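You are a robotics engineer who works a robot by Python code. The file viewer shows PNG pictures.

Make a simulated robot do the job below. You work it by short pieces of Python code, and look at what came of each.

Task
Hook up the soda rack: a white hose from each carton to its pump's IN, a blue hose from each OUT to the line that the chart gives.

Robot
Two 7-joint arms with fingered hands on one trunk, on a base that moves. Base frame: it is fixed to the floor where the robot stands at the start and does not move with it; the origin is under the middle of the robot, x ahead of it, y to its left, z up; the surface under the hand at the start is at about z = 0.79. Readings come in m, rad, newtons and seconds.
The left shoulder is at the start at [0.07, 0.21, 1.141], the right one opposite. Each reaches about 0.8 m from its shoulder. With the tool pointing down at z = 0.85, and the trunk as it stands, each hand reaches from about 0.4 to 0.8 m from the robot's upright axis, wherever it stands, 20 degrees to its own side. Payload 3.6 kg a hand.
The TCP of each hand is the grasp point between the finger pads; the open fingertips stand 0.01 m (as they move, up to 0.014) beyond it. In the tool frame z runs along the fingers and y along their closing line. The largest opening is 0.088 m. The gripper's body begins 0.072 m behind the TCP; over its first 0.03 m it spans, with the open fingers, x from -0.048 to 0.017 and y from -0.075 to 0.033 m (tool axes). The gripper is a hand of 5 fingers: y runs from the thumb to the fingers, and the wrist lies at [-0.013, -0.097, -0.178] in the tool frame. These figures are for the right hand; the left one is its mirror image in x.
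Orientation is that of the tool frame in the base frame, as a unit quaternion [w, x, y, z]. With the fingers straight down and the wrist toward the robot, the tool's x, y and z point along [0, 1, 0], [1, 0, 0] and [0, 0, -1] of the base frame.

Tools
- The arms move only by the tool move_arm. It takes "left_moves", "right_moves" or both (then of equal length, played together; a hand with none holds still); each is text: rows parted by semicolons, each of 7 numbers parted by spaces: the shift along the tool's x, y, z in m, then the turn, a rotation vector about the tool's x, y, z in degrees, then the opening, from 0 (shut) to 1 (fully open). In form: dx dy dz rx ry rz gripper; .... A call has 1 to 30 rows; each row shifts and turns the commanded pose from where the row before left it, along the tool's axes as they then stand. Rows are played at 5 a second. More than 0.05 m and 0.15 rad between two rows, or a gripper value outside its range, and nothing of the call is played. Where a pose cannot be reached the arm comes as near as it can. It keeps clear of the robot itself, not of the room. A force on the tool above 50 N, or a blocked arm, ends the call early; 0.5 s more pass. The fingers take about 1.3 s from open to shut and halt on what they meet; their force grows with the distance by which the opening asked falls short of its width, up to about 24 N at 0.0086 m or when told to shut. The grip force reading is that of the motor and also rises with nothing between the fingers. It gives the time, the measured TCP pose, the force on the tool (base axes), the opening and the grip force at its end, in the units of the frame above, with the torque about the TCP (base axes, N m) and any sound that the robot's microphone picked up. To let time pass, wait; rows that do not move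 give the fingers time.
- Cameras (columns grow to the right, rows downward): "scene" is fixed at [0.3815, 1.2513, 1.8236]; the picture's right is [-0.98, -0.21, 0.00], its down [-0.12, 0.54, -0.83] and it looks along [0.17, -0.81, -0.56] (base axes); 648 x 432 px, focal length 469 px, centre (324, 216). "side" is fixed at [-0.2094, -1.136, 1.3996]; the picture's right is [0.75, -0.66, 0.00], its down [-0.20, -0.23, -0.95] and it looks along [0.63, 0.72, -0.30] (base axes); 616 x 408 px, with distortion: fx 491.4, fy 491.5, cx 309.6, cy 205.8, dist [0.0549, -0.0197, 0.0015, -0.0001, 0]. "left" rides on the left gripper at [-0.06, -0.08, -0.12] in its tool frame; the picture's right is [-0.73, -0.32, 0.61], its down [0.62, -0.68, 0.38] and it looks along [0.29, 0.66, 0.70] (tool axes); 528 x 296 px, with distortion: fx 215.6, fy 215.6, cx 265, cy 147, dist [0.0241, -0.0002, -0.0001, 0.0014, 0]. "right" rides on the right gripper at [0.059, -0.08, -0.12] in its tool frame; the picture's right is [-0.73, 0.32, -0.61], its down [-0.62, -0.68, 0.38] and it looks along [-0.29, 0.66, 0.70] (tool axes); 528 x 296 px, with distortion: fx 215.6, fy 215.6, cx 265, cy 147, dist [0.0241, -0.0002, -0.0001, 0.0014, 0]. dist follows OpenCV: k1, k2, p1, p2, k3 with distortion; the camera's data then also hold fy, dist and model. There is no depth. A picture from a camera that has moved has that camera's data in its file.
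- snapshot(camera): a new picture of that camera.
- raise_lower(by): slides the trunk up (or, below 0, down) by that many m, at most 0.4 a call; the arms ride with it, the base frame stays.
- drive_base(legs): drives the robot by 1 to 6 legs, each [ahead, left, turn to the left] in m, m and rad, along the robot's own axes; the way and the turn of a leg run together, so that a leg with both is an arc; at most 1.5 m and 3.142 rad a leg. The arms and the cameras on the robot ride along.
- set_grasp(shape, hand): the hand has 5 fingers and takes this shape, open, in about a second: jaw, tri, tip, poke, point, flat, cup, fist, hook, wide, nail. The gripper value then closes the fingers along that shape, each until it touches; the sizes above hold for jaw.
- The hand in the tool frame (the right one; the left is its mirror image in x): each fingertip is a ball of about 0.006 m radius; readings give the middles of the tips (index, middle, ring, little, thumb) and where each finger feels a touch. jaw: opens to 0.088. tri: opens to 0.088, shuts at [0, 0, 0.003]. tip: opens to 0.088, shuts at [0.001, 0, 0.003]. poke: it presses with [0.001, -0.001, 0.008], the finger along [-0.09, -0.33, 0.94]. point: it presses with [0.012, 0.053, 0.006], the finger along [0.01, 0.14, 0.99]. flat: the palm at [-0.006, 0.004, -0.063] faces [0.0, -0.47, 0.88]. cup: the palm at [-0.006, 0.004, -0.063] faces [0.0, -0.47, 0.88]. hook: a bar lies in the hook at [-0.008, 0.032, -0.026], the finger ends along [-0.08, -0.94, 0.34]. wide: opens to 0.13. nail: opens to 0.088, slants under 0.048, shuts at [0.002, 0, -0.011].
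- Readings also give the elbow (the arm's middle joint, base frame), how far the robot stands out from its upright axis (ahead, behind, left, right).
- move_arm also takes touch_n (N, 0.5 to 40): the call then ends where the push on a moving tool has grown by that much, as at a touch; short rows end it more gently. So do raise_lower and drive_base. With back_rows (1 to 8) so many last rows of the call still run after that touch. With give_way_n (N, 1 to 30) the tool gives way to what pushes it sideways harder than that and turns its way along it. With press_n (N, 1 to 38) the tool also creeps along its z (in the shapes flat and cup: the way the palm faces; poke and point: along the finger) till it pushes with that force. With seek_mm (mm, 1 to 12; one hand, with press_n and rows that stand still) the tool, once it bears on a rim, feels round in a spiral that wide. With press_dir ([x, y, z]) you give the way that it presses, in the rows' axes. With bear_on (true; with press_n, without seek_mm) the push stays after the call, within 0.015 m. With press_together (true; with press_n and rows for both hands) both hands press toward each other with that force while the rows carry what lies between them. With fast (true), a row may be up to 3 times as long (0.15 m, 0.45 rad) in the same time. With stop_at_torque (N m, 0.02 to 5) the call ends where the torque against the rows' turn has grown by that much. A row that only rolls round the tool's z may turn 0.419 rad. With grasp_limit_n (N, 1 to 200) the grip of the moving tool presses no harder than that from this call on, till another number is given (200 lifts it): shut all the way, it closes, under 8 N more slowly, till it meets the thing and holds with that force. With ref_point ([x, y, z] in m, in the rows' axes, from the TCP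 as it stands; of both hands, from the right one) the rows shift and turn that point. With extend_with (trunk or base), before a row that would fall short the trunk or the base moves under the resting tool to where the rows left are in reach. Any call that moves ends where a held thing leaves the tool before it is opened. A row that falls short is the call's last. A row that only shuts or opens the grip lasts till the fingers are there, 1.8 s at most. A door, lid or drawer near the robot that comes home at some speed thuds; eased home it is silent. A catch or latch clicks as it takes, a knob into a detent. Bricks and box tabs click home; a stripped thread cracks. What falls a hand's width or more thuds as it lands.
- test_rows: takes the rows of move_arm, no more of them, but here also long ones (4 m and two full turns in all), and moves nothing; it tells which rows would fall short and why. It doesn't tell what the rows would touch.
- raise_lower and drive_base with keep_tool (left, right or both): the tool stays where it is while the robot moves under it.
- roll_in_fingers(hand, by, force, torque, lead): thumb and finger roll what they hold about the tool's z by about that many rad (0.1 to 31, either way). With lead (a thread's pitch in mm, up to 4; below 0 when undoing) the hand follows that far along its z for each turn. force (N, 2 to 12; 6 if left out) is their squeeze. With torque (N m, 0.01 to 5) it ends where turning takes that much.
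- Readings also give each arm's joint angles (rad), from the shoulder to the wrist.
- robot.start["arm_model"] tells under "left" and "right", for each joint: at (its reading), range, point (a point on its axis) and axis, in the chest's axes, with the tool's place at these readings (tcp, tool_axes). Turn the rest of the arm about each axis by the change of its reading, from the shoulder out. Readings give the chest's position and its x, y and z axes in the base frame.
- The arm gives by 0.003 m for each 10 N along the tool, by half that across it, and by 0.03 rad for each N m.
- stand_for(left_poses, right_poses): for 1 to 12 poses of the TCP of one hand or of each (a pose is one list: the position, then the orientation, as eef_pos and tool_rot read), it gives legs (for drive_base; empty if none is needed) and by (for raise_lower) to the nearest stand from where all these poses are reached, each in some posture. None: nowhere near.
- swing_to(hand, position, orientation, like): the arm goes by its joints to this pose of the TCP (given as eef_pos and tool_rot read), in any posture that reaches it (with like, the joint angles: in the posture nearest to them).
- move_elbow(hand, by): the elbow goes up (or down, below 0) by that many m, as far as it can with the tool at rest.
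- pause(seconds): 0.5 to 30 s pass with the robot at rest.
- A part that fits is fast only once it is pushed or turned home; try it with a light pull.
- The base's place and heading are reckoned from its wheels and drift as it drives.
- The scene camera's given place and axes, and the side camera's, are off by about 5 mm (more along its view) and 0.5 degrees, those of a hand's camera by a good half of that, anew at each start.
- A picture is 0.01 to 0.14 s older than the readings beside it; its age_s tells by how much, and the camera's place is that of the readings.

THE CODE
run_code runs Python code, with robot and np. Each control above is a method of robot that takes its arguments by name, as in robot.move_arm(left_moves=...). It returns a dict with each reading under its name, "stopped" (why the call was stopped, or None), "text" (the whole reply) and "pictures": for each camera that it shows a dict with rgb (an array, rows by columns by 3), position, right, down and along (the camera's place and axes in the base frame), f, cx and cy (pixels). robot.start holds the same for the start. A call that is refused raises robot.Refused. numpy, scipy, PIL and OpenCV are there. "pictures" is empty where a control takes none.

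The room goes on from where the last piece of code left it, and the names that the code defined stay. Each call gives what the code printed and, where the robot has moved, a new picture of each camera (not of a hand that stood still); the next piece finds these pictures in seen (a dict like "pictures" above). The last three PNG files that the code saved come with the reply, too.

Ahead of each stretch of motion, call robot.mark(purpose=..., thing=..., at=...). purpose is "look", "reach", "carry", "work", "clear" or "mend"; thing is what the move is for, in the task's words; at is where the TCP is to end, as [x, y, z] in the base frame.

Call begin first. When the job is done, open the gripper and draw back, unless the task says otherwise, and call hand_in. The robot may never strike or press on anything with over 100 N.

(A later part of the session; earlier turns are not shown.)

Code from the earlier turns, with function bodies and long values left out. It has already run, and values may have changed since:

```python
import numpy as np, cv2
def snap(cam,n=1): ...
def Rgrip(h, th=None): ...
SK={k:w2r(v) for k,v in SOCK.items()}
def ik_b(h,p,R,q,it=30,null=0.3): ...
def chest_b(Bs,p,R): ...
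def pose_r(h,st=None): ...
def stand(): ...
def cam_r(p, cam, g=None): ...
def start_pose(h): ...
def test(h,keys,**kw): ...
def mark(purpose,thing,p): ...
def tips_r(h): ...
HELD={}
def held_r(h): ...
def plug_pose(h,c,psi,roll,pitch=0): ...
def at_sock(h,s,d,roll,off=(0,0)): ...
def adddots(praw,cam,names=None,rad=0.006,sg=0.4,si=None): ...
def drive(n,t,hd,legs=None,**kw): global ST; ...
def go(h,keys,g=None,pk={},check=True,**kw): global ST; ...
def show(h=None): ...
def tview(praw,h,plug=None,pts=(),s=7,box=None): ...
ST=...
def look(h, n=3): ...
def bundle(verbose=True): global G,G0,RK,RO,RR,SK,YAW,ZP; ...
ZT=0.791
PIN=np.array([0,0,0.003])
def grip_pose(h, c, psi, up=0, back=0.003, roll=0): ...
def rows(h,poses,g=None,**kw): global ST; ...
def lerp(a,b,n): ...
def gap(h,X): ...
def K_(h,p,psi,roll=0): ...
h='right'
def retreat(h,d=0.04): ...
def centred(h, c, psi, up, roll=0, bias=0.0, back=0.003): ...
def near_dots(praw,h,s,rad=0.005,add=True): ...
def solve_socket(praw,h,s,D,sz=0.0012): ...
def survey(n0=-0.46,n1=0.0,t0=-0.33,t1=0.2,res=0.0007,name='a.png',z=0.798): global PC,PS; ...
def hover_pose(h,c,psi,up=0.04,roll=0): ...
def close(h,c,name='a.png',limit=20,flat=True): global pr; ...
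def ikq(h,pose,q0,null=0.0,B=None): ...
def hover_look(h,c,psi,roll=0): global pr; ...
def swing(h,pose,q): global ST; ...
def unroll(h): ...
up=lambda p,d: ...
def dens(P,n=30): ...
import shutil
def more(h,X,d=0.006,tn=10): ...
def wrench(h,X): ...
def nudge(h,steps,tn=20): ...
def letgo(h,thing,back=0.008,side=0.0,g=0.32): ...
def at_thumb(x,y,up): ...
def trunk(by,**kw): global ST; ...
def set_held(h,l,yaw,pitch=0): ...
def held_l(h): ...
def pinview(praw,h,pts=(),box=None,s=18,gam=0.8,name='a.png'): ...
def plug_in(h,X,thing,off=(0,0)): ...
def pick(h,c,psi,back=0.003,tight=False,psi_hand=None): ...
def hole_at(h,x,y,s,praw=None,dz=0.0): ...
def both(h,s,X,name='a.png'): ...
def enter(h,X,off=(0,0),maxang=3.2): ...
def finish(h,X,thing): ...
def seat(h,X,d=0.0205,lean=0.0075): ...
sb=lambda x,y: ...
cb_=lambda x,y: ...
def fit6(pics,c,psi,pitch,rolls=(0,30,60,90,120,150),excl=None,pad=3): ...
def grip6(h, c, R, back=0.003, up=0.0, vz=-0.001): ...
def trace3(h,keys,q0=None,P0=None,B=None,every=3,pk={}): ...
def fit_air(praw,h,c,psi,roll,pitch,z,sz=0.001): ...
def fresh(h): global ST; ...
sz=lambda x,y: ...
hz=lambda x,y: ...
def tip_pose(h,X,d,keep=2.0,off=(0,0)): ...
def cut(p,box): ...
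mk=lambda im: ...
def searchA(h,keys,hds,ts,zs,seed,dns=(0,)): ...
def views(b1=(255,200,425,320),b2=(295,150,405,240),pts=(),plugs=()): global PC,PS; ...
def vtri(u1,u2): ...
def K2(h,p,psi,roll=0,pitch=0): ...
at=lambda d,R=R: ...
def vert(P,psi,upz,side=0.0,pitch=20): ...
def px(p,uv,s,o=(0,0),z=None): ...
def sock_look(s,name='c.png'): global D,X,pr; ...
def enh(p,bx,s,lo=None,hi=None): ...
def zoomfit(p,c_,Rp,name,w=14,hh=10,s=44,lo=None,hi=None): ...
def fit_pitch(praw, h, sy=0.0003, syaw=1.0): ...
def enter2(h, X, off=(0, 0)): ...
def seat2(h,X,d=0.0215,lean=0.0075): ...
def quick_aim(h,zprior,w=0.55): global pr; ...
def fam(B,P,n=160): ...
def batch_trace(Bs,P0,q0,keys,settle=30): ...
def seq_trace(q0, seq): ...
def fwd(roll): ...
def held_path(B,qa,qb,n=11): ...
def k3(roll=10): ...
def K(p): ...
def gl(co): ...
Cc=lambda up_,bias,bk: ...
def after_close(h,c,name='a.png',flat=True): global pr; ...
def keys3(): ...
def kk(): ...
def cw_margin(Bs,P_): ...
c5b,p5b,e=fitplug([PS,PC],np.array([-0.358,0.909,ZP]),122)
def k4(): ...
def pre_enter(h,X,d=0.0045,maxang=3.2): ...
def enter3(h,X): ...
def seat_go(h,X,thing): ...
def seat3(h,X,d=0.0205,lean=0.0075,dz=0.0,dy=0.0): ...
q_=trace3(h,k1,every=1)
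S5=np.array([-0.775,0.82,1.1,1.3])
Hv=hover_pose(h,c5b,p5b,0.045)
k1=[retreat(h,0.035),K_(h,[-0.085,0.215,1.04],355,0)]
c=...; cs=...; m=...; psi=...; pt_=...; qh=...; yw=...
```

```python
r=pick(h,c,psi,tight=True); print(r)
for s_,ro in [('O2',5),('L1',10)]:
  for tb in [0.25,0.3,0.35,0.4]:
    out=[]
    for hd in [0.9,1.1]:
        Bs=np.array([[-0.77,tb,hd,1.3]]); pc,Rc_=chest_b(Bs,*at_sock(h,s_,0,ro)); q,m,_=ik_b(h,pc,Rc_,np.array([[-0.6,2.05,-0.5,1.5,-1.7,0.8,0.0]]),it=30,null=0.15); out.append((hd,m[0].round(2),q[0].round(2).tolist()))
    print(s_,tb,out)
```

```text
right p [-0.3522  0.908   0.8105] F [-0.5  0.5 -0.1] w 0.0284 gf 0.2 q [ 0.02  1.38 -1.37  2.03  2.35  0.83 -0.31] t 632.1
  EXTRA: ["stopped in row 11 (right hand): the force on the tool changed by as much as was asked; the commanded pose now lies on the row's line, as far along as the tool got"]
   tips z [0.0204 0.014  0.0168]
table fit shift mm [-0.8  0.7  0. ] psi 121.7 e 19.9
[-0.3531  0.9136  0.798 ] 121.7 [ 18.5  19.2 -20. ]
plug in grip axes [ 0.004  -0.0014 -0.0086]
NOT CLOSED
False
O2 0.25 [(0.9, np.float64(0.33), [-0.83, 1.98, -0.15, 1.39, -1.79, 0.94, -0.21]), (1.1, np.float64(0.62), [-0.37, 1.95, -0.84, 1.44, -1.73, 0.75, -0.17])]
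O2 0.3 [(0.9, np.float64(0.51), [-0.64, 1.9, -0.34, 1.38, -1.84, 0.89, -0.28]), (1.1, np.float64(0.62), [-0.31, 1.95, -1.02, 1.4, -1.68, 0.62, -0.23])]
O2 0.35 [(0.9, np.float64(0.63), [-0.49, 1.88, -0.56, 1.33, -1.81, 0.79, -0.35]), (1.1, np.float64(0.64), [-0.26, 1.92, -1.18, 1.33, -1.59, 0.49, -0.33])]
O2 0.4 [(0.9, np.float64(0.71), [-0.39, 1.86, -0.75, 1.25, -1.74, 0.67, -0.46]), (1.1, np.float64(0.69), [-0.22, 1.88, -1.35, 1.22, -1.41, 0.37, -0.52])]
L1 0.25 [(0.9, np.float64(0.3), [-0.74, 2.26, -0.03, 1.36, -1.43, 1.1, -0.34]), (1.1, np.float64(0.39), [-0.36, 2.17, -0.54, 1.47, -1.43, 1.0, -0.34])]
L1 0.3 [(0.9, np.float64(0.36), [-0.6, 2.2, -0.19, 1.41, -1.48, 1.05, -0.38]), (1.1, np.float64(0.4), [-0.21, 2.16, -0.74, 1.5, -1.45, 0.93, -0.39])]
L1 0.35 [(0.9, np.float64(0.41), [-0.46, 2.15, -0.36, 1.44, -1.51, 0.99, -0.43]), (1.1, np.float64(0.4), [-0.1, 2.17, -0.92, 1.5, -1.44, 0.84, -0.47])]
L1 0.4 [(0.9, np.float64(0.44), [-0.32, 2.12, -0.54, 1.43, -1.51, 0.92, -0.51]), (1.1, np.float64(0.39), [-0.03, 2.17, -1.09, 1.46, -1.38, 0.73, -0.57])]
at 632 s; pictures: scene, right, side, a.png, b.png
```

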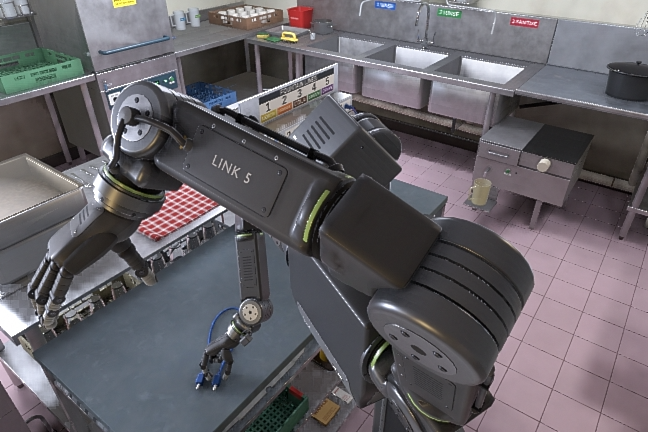

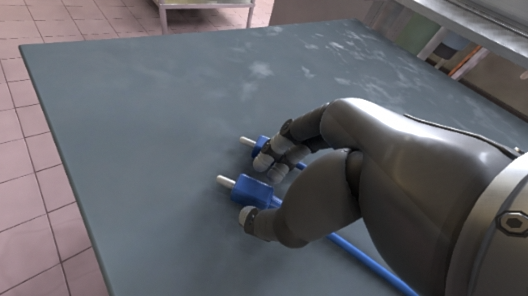

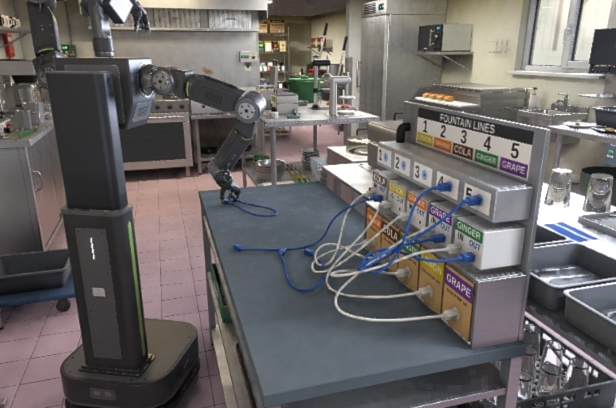

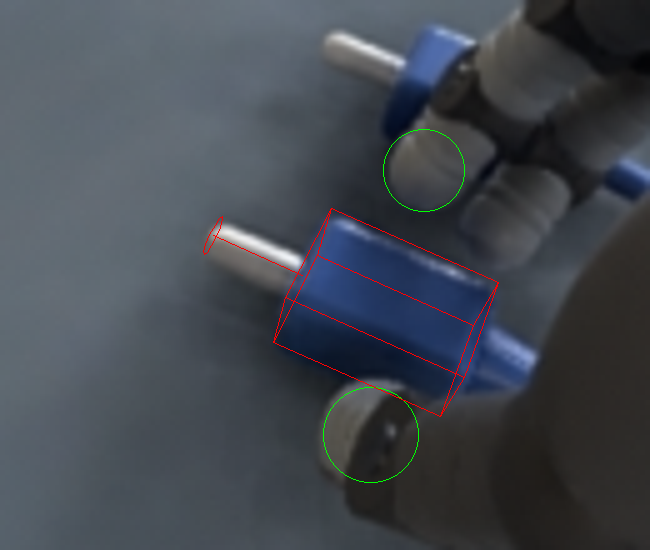

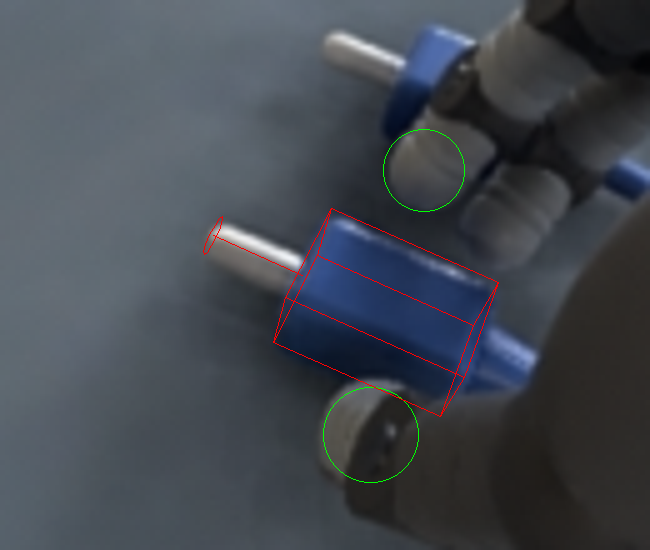

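```python
c=np.array([-0.3531,0.9136,0.798]); psi=121.7
a=start_pose(h); Cc=lambda up_,bias,bk: centred(h,c,psi,up_,0,bias,bk)
b_=Cc(0.007,0.006,0.003); b2=Cc(0.003,0.008,0.003); e_=Cc(-0.002,0.008,0.003)
rows(h,lerp(a,b_,2)+lerp(b_,b2,2)+lerp(b2,e_,3),touch_n=3.0)
z=tips_r(h)[[0,1,4],2]-ZT; print(z.round(4))
c,psi=hover_look(h,c,psi); pt,R=pose_r(h); l=Rgrip(h)@(R.T@(c-pt)-PIN); print('plug in grip axes',l.round(4)); shutil.copy('a.png','b.png')
if z.min()<0.0085 and 0.0015<l[0]<0.005: print(close(h,c)); unroll(h)
```

```text
right p [-0.3572  0.9047  0.8041] F [-0.3  0.7  0.5] w 0.0269 gf 0.1 q [ 0.    1.36 -1.38  2.01  2.33  0.82 -0.29] t 634.1
   tips [[7.6, 17.9, 4.7], [-0.5, -20.0, 2.6]] touch [[-10.8, 17.0, 10.3]]
  EXTRA: ["stopped in row 7 (right hand): the force on the tool changed by as much as was asked; the commanded pose now lies on the row's line, as far along as the tool got"]
[0.012  0.0075 0.0106]
table fit shift mm [-0.9 -0.5  0. ] psi 122.2 e 19.7
[-0.354   0.9131  0.798 ] 122.2 [ 17.9  18.5 -20. ]
plug in grip axes [ 0.004  -0.0065 -0.0035]
right p [-0.3568  0.9055  0.8028] F [-0.9  0.1  1.4] w 0.0105 gf 13.9 q [ 0.01  1.36 -1.38  2.    2.33  0.82 -0.29] t 636.2
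   tips [[7.1, 10.0, 3.5], [-0.4, -14.1, 2.7]] touch [[7.3, 5.7, 3.5], [-7.3, 6.9, 3.3], [0.4, -10.1, 3.0]]
from table [ 3.7  1.7 -1.2]
held: centre [ 3.9  1.9 -1.1] tip [31.4  3.2 -1.2] roll/pitch/yaw [-4.5  0.   2.7] change [ 0.2  0.2 -0.  -4.5  0.   2.7] e 22.4
True
at 636 s; pictures: scene, right, side, b.png, a.png
```

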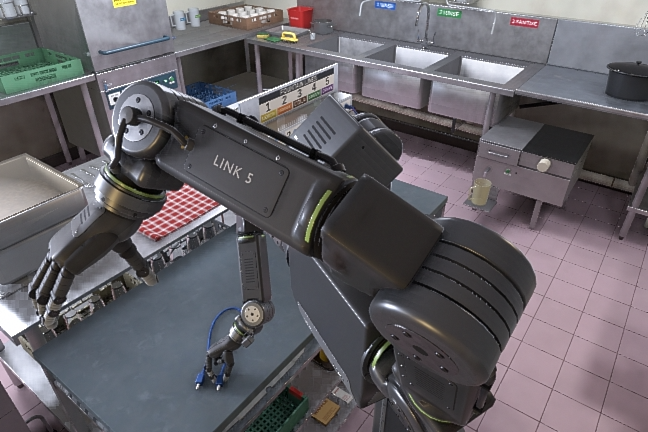

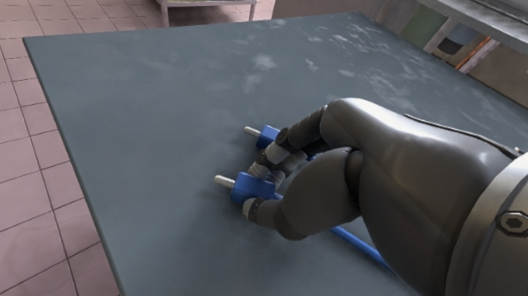

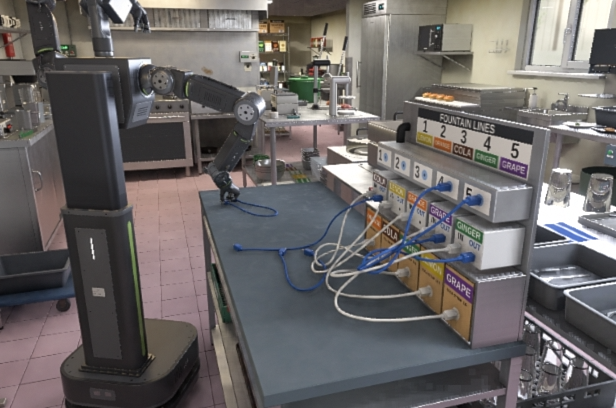

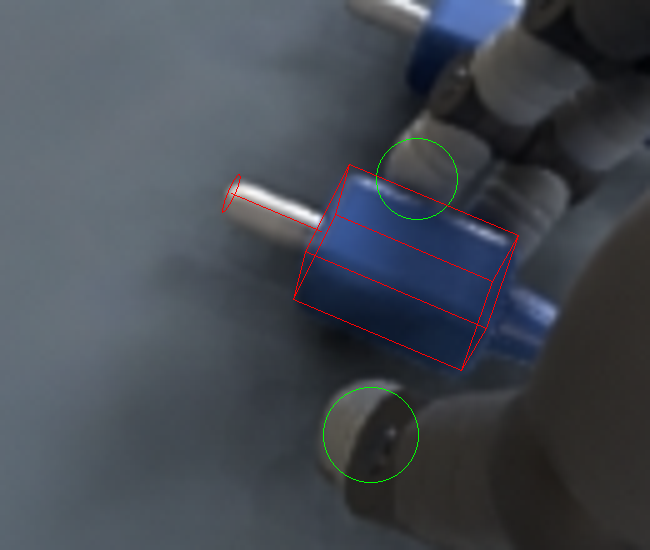

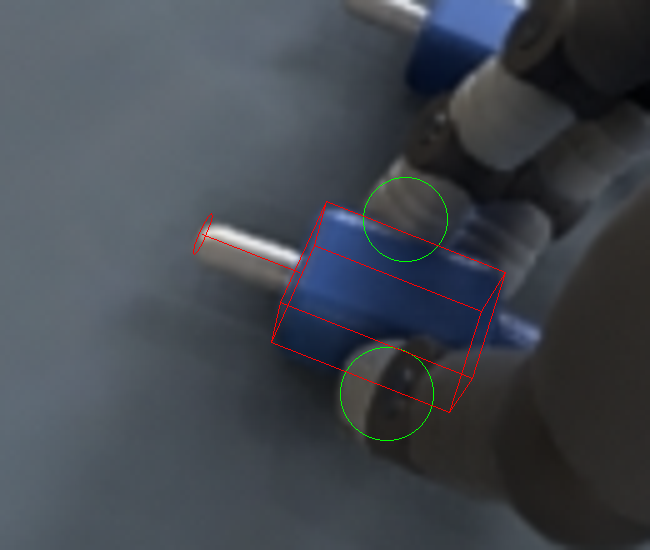

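```python
ks=[plug_pose(h,up(c,0.04),psi+4,0),plug_pose(h,[-0.34,0.88,0.90],170,0),plug_pose(h,[-0.30,0.81,0.97],230,5),plug_pose(h,[-0.23,0.74,1.04],290,10),plug_pose(h,[-0.17,0.69,1.06],335,8)]
trace3(h,ks,every=4)
mark('carry','blue hose to the OUT of the LEMON pump',at_sock(h,'O2',0.028,8)[0])
if go(h,ks):
    drive(-0.77,0.36,0.95); show(h)
    survey(-0.47,0.0,0.2,0.9,0.00075,'c.png')
    ks=[plug_pose(h,[-0.12,0.11,1.025],350,8),at_sock(h,'O2',0.028,8)]; trace3(h,ks,every=2)
```

```text
0.42 [-0.34  0.9   0.87] [ 0.05  1.64 -1.35  2.1   1.95  0.48 -0.13]
   0.52 [-0.33  0.87  0.91] [-0.14  1.82 -1.07  2.    0.56  0.4   0.98]
   0.6 [-0.31  0.84  0.95] [-0.4   1.97 -0.77  1.89 -0.02  0.71  1.24]
   0.45 [-0.29  0.8   0.98] [-0.43  2.08 -0.66  1.86 -0.38  0.96  1.18]
   0.34 [-0.26  0.77  1.02] [-0.37  2.2  -0.66  1.92 -0.69  1.07  0.97]
   0.27 [-0.22  0.73  1.05] [-0.27  2.3  -0.76  2.04 -1.03  1.06  0.71]
   0.21 [-0.18  0.69  1.06] [-0.14  2.35 -0.94  2.13 -1.44  0.96  0.42]
   0.21 [-0.18  0.69  1.06] [-0.11  2.35 -0.97  2.14 -1.5   0.95  0.39]
  min margin 0.21 min |q6| 0.33 29 rows
go 29 rows; off mm [-1.8  2.2  0.4] deg [-0.01 -0.14  0.37]
right p [-0.1775  0.6924  1.0639] F [-0.4  0.  -0.2] w 0.0105 gf 14.2 q [-0.17  2.39 -0.97  2.16 -1.48  0.88  0.4 ] t 642.5
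   tips [[7.1, 10.5, 3.1], [-0.2, -12.7, 1.5]] touch [[8.1, 6.9, 3.0], [-8.3, 7.6, 2.9], [0.0, -9.4, 2.0]]
drove [[-0.4, -0.242, -0.141]] stand [-0.772  0.357  0.957  1.297] None
right p [-0.2003  0.1423  1.0632] F [ 0.1  0.2 -0.5] w 0.0113 gf 14.4 q [-0.17  2.39 -0.97  2.15 -1.48  0.88  0.4 ] t 646.2
   tips [[7.1, 10.5, 3.1], [-0.7, -12.7, 1.8]] touch [[7.4, 7.3, 3.2], [-9.2, 7.5, 2.8], [0.1, -10.5, 1.5]]
   0.28 [-0.17  0.13  1.05] [-0.15  2.29 -1.01  2.04 -1.64  0.85  0.28]
   0.38 [-0.12  0.11  1.03] [-0.14  2.18 -1.06  1.87 -1.8   0.75  0.11]
   0.57 [-0.05  0.09  0.99] [-0.18  1.99 -1.01  1.55 -1.79  0.68 -0.17]
   0.63 [-0.03  0.08  0.99] [-0.18  1.93 -0.98  1.46 -1.77  0.68 -0.26]
  min margin 0.23 min |q6| 0.68 7 rows
at 646 s; pictures: scene, right, left, side, c.png
```

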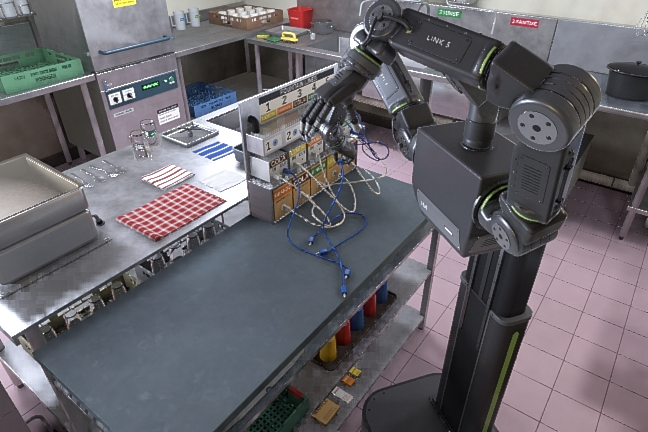

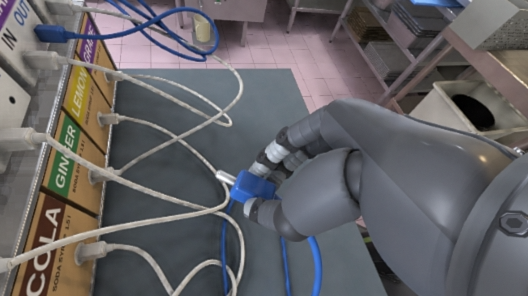

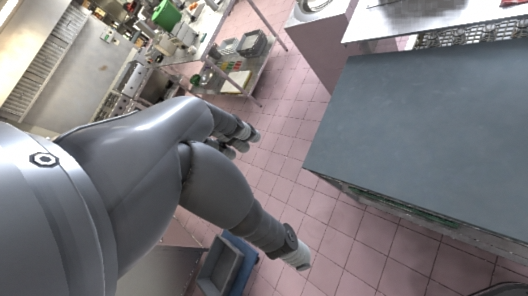

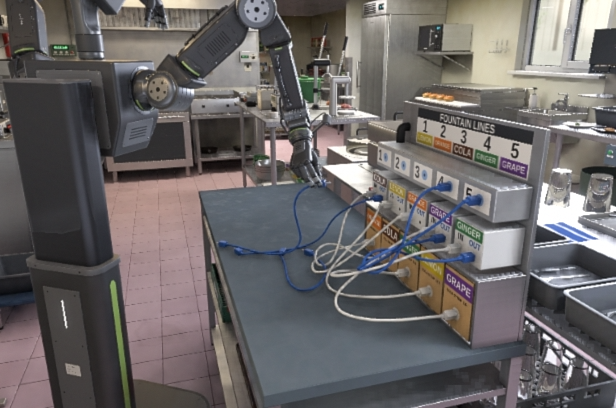

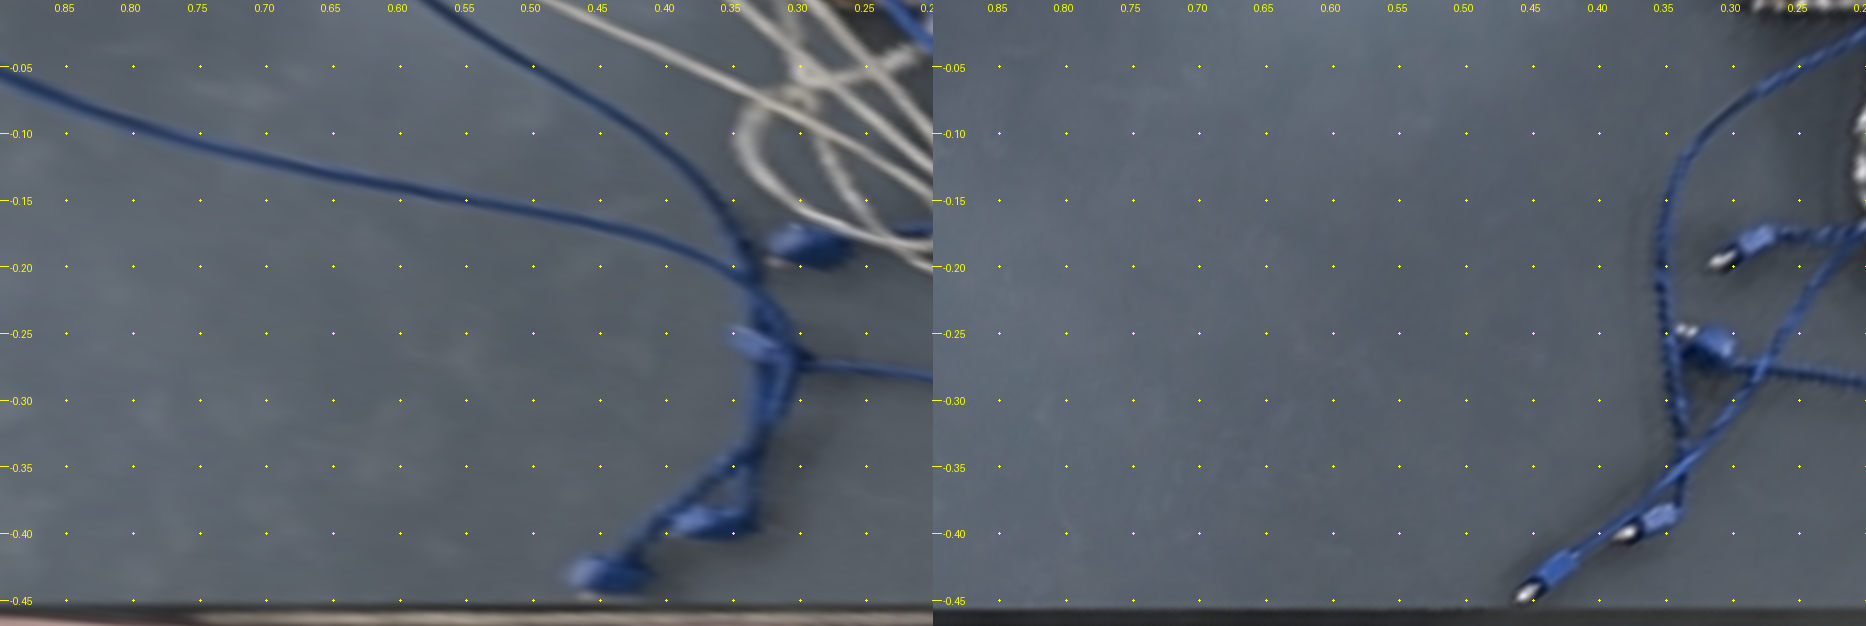

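```python
ks=[plug_pose(h,[-0.13,0.29,1.12],322,12),plug_pose(h,[-0.05,0.45,1.16],320,18)]
trace3(h,ks,every=2)
if go(h,ks): survey(-0.47,0.0,0.2,0.9,0.00075,'c.png')
```

```text
0.22 [-0.18  0.2   1.09] [-0.17  2.34 -0.73  2.04 -1.34  1.09  0.37]
   0.16 [-0.14  0.28  1.12] [-0.32  2.35 -0.43  1.86 -1.16  1.25  0.36]
   0.07 [-0.1   0.35  1.14] [-0.54  2.42 -0.18  1.6  -1.    1.34  0.32]
   -0.07 [-0.07  0.43  1.16] [-0.79  2.53 -0.01  1.24 -0.84  1.41  0.23]
   -0.15 [-0.06  0.45  1.16] [-0.85  2.57  0.01  1.13 -0.79  1.41  0.19]
  min margin -0.15 min |q6| 0.98 9 rows
NOT MOVED: right hand would fall short: row 9 (row 9: joint 2, 6 at its end (1 is at the shoulder); short by 0.013 m and 0.0 rad; another posture of the arm reaches the last pose; with extend_with the robot looks for a place from which the rows are in reach)
at 646 s; pictures: scene, side
```

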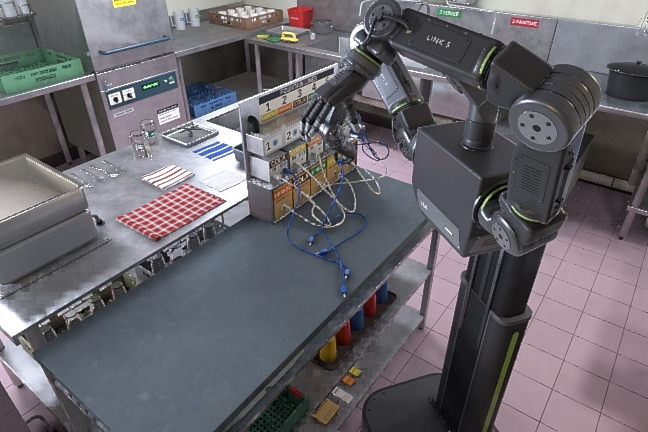

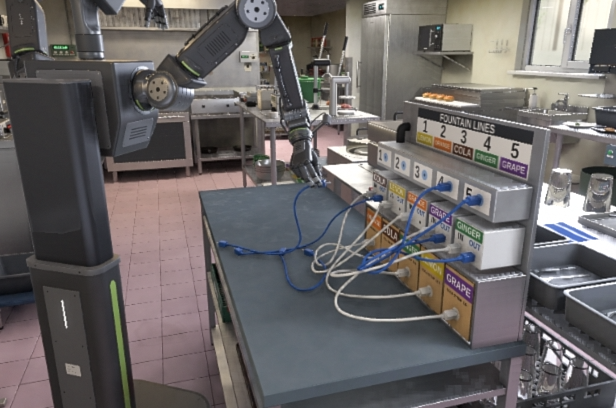

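```python
ks=[plug_pose(h,[-0.12,0.27,1.11],335,18),plug_pose(h,[-0.035,0.45,1.15],338,28)]
trace3(h,ks,every=2)
if go(h,ks): survey(-0.47,0.0,0.2,0.9,0.00075,'c.png')
```

```text
0.22 [-0.17  0.2   1.08] [-0.11  2.35 -0.8   2.07 -1.42  1.02  0.33]
   0.26 [-0.13  0.27  1.11] [-0.15  2.3  -0.55  1.94 -1.35  1.12  0.26]
   0.23 [-0.09  0.35  1.13] [-0.35  2.29 -0.25  1.74 -1.26  1.18  0.23]
   0.2 [-0.05  0.43  1.15] [-0.6   2.35  0.02  1.48 -1.15  1.21  0.16]
   0.19 [-0.04  0.45  1.15] [-0.67  2.37  0.07  1.4  -1.12  1.22  0.13]
  min margin 0.19 min |q6| 0.95 9 rows
go 9 rows; off mm [-1.  -1.4 -1.7] deg [ 0.04 -0.01  0.23]
right p [-0.0421  0.4475  1.1509] F [-0.2 -0.8  0.4] w 0.01 gf 14.2 q [-0.62  2.37  0.06  1.46 -1.15  1.22  0.17] t 648.7
   tips [[8.4, 9.9, 4.1], [-0.7, -12.7, 1.8]] touch [[7.2, 6.2, 4.3], [-8.4, 8.0, 2.4], [-0.3, -9.5, 1.9]]
at 650 s; pictures: scene, right, side, c.png
```

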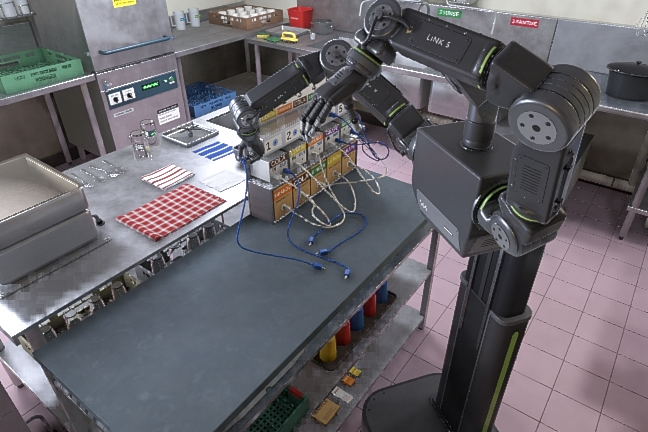

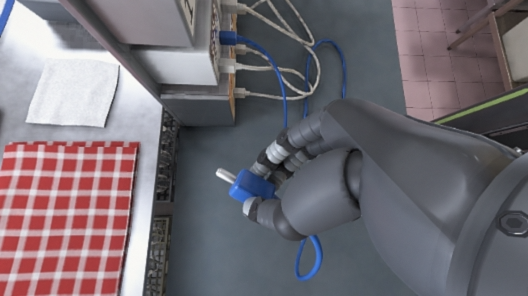

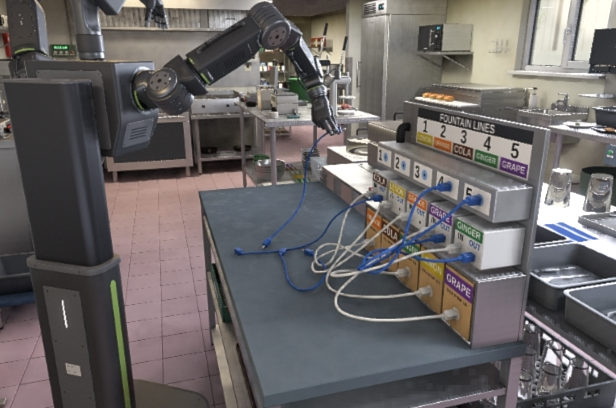

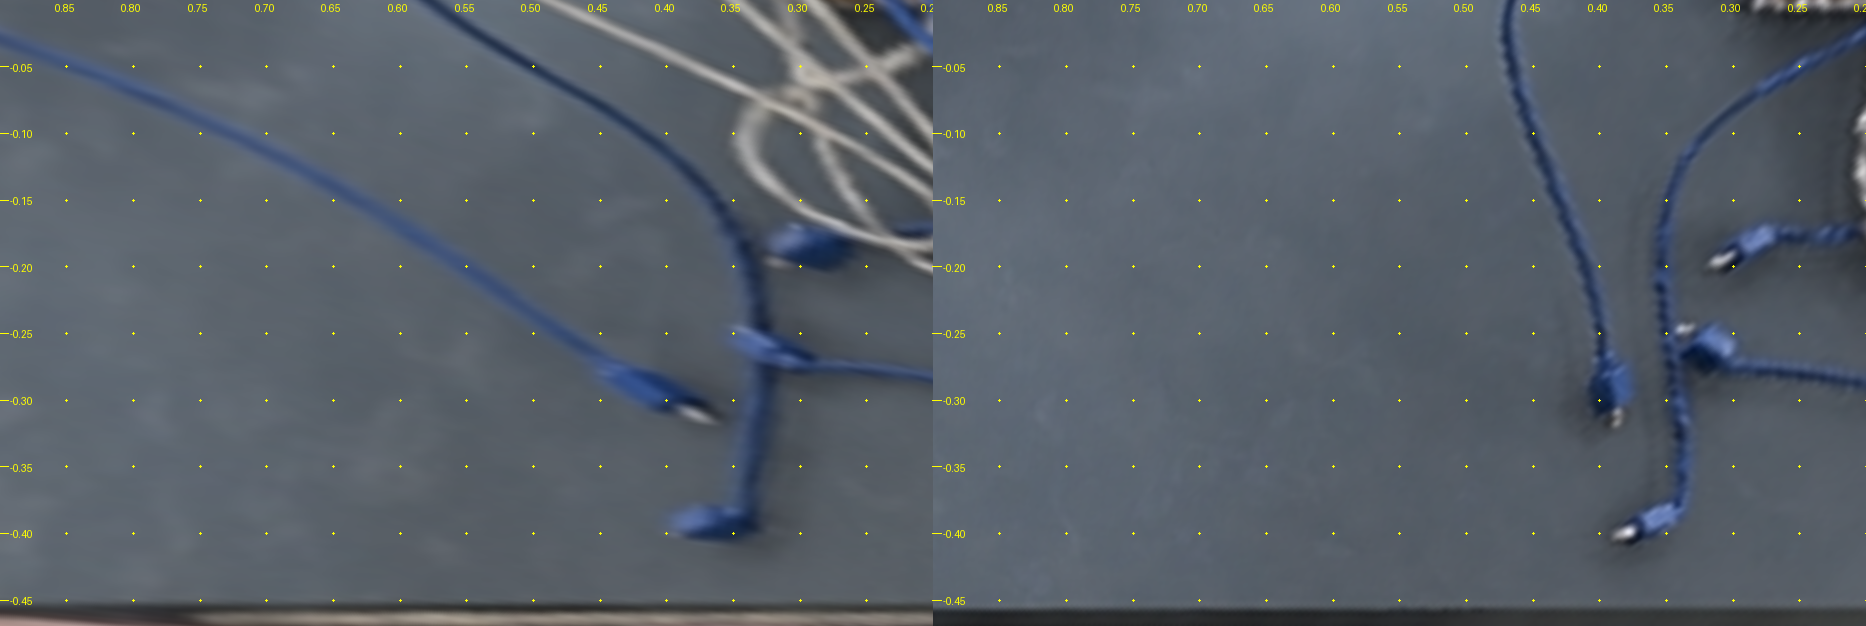

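```python
ks=[plug_pose(h,[-0.10,0.29,1.09],342,15),plug_pose(h,[-0.10,0.13,1.03],355,8),at_sock(h,'O2',0.030,8)]
trace3(h,ks,every=0)
if go(h,ks):
    pr=look(h,4); adddots(pr,h,['O2','O3','L1','L2','L3'],0.014)
    pinview(pr,h,[SK['O2']],name='a.png'); survey(-0.47,0.0,0.1,0.7,0.00065,'c.png')
```

```text
min margin 0.2 min |q6| 0.68 11 rows
go 11 rows; off mm [-0.5  0.8  0.6] deg [ 0.03  0.   -0.23]
right p [-0.0361  0.0855  0.9876] F [-0.  -0.2 -0.6] w 0.0103 gf 14.4 q [-0.22  1.98 -1.    1.51 -1.78  0.64 -0.2 ] t 657.0
   tips [[8.3, 8.8, 3.3], [-2.6, -13.8, 2.0]] touch [[7.3, 6.1, 2.7], [-7.7, 7.2, 2.7], [-2.4, -9.8, 1.5]]
{'O2': ([1.5, 5.0], 0.6), 'O3': ([1.4, 1.6], 0.3)}
at 657 s; pictures: scene, right, side, a.png, c.png
```

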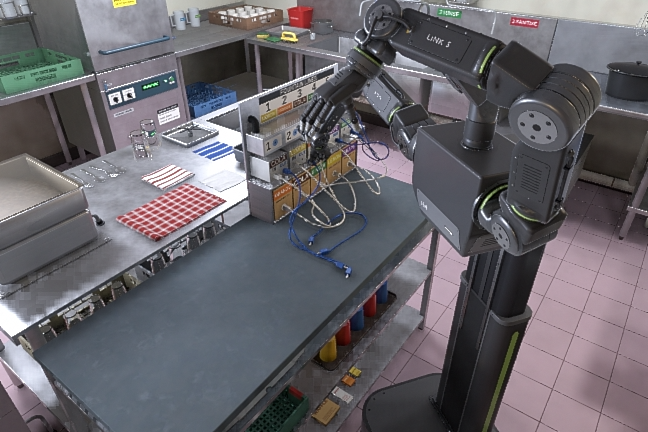

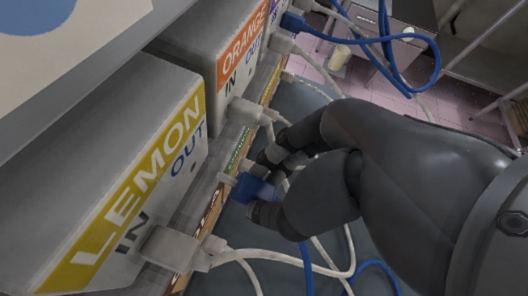

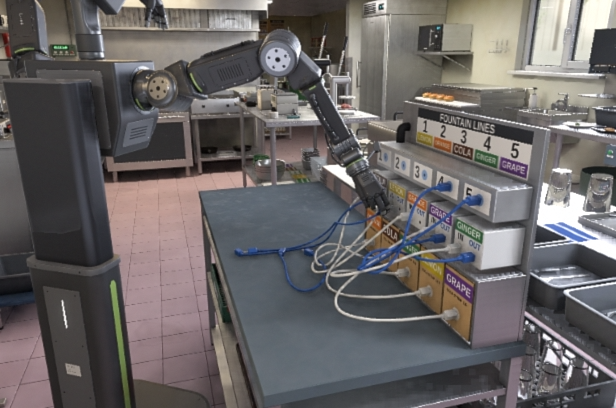

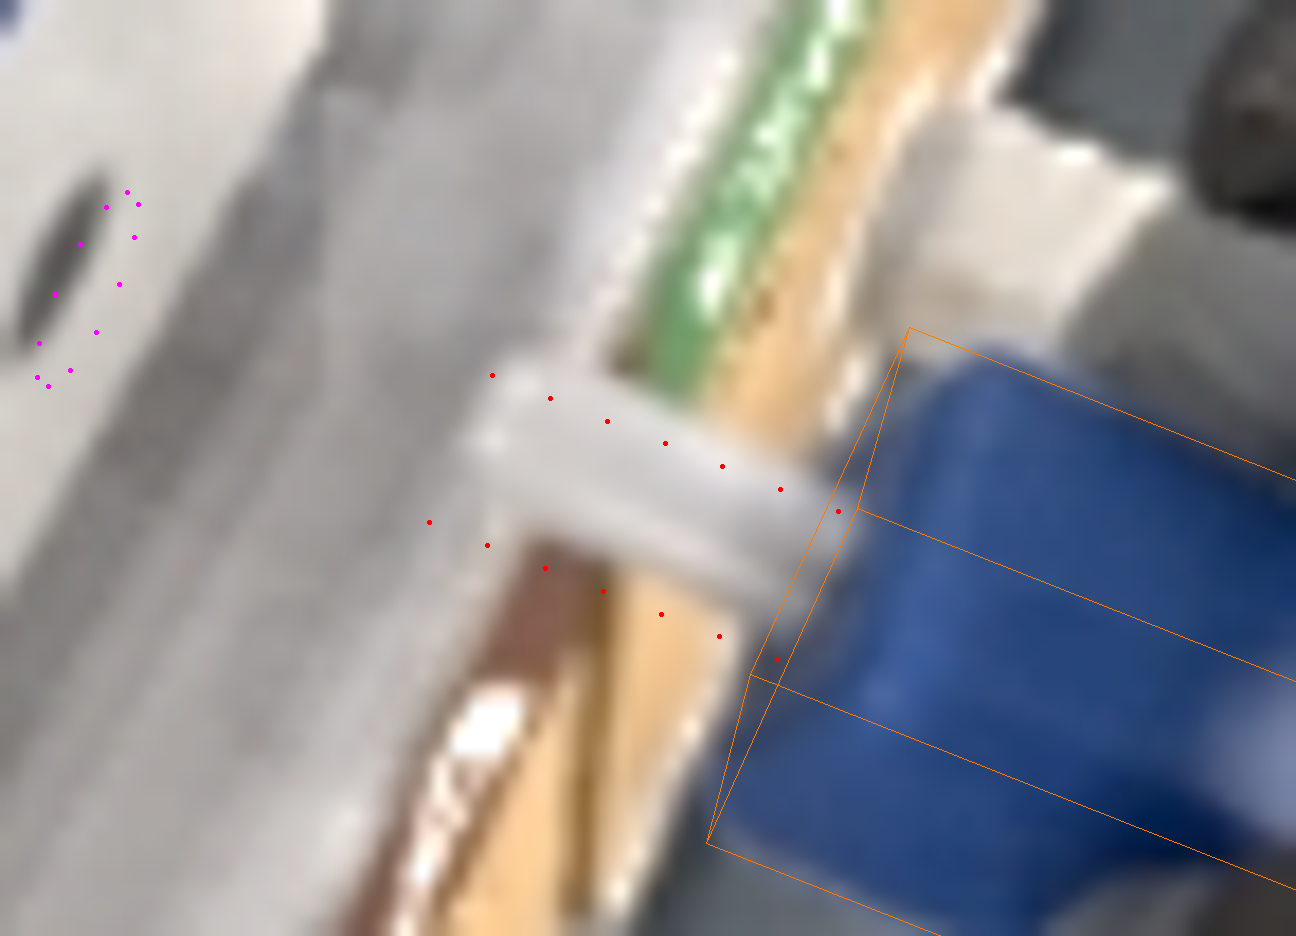

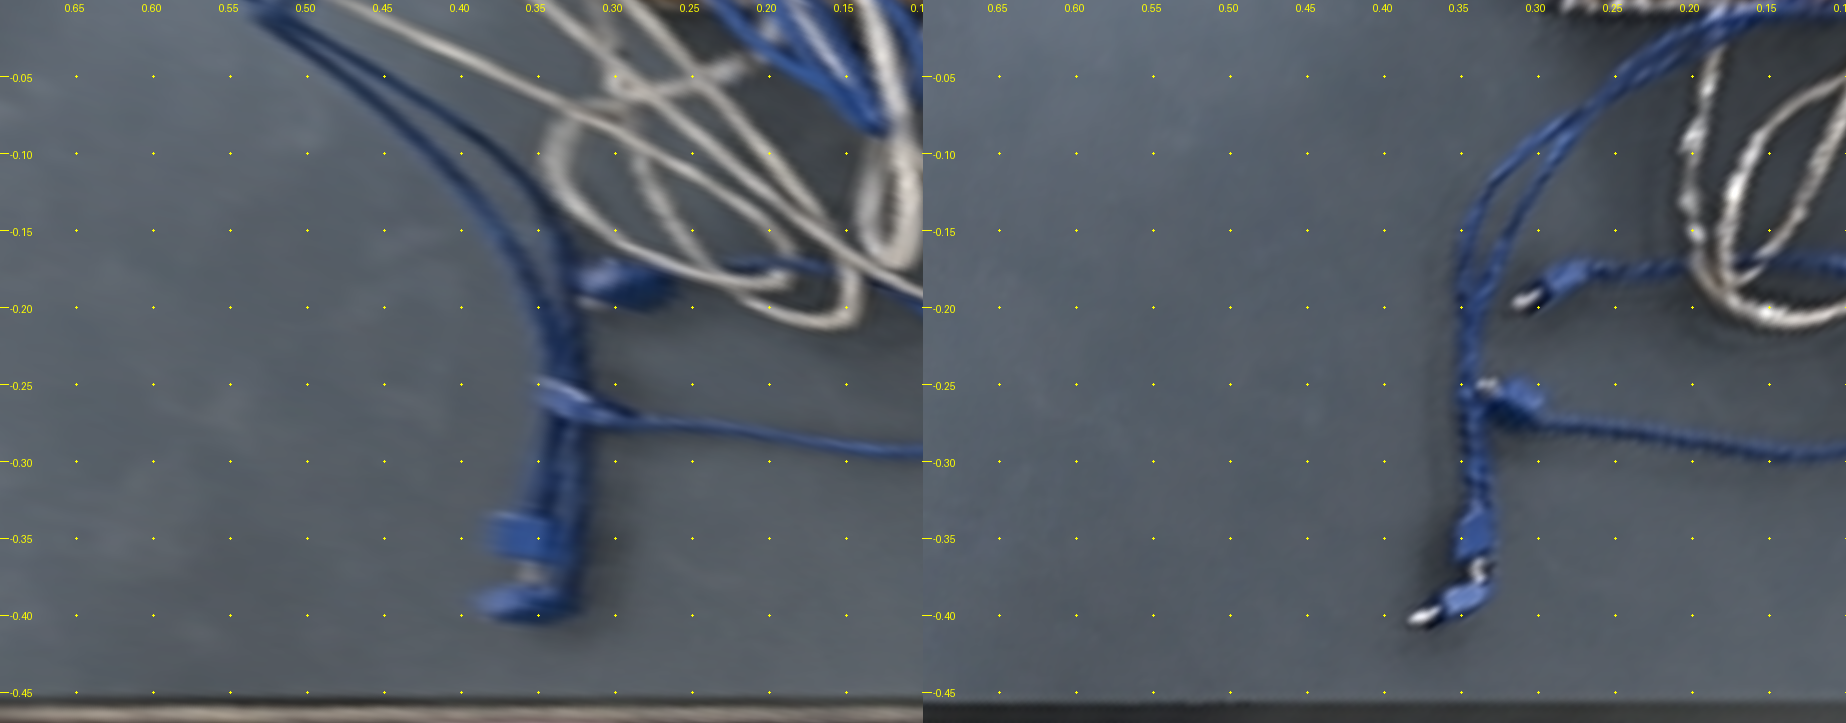

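```python
bundle(False)
D=near_dots(pr,h,'O2',0.005,False); X=solve_socket(pr,h,'O2',D)
H0=HELD[h]
for sy_,sw in [(0.0003,1.0),(0.0006,2.5)]:
    HELD[h]=H0; Hn,x=fit_pitch(pr,h,sy=sy_,syaw=sw); print(x.round(4))
HELD[h]=Hn; pinview(pr,h,[X],name='a.png'); gap(h,X)
c_,Rp=held_r(h); PS=cam_r(snap('side',16),'side'); zoomfit(PS,c_+SK['O2']-X,Rp,'b.png',w=20,hh=12,s=34,lo=10,hi=190)
tview(pr,h,HELD[h],s=9).save('c.png')
```

```text
{'O2': ([0.0, 0.1], 0.6), 'O3': ([-0.2, -0.0], 0.3)}
socket - model mm [ 0. -0.  0.] res [0. 0.]
pitch/yaw change [-2.1 -1.5] shift [-0.1 -0.1] tip [31.3  2.2 -0.1]
[-2.0611 -1.4685 -0.0001 -0.0001  5.4016]
pitch/yaw change [-0.6 -3.4] shift [-0.3  0.1] tip [31.1  1.4 -0.9]
[-0.5574 -3.4305 -0.0003  0.0001  4.4473]
body front - socket mm [-31.8  -0.    0.4] axis [ 0.998 -0.055 -0.002]
at 657 s; pictures: a.png, b.png, c.png
```

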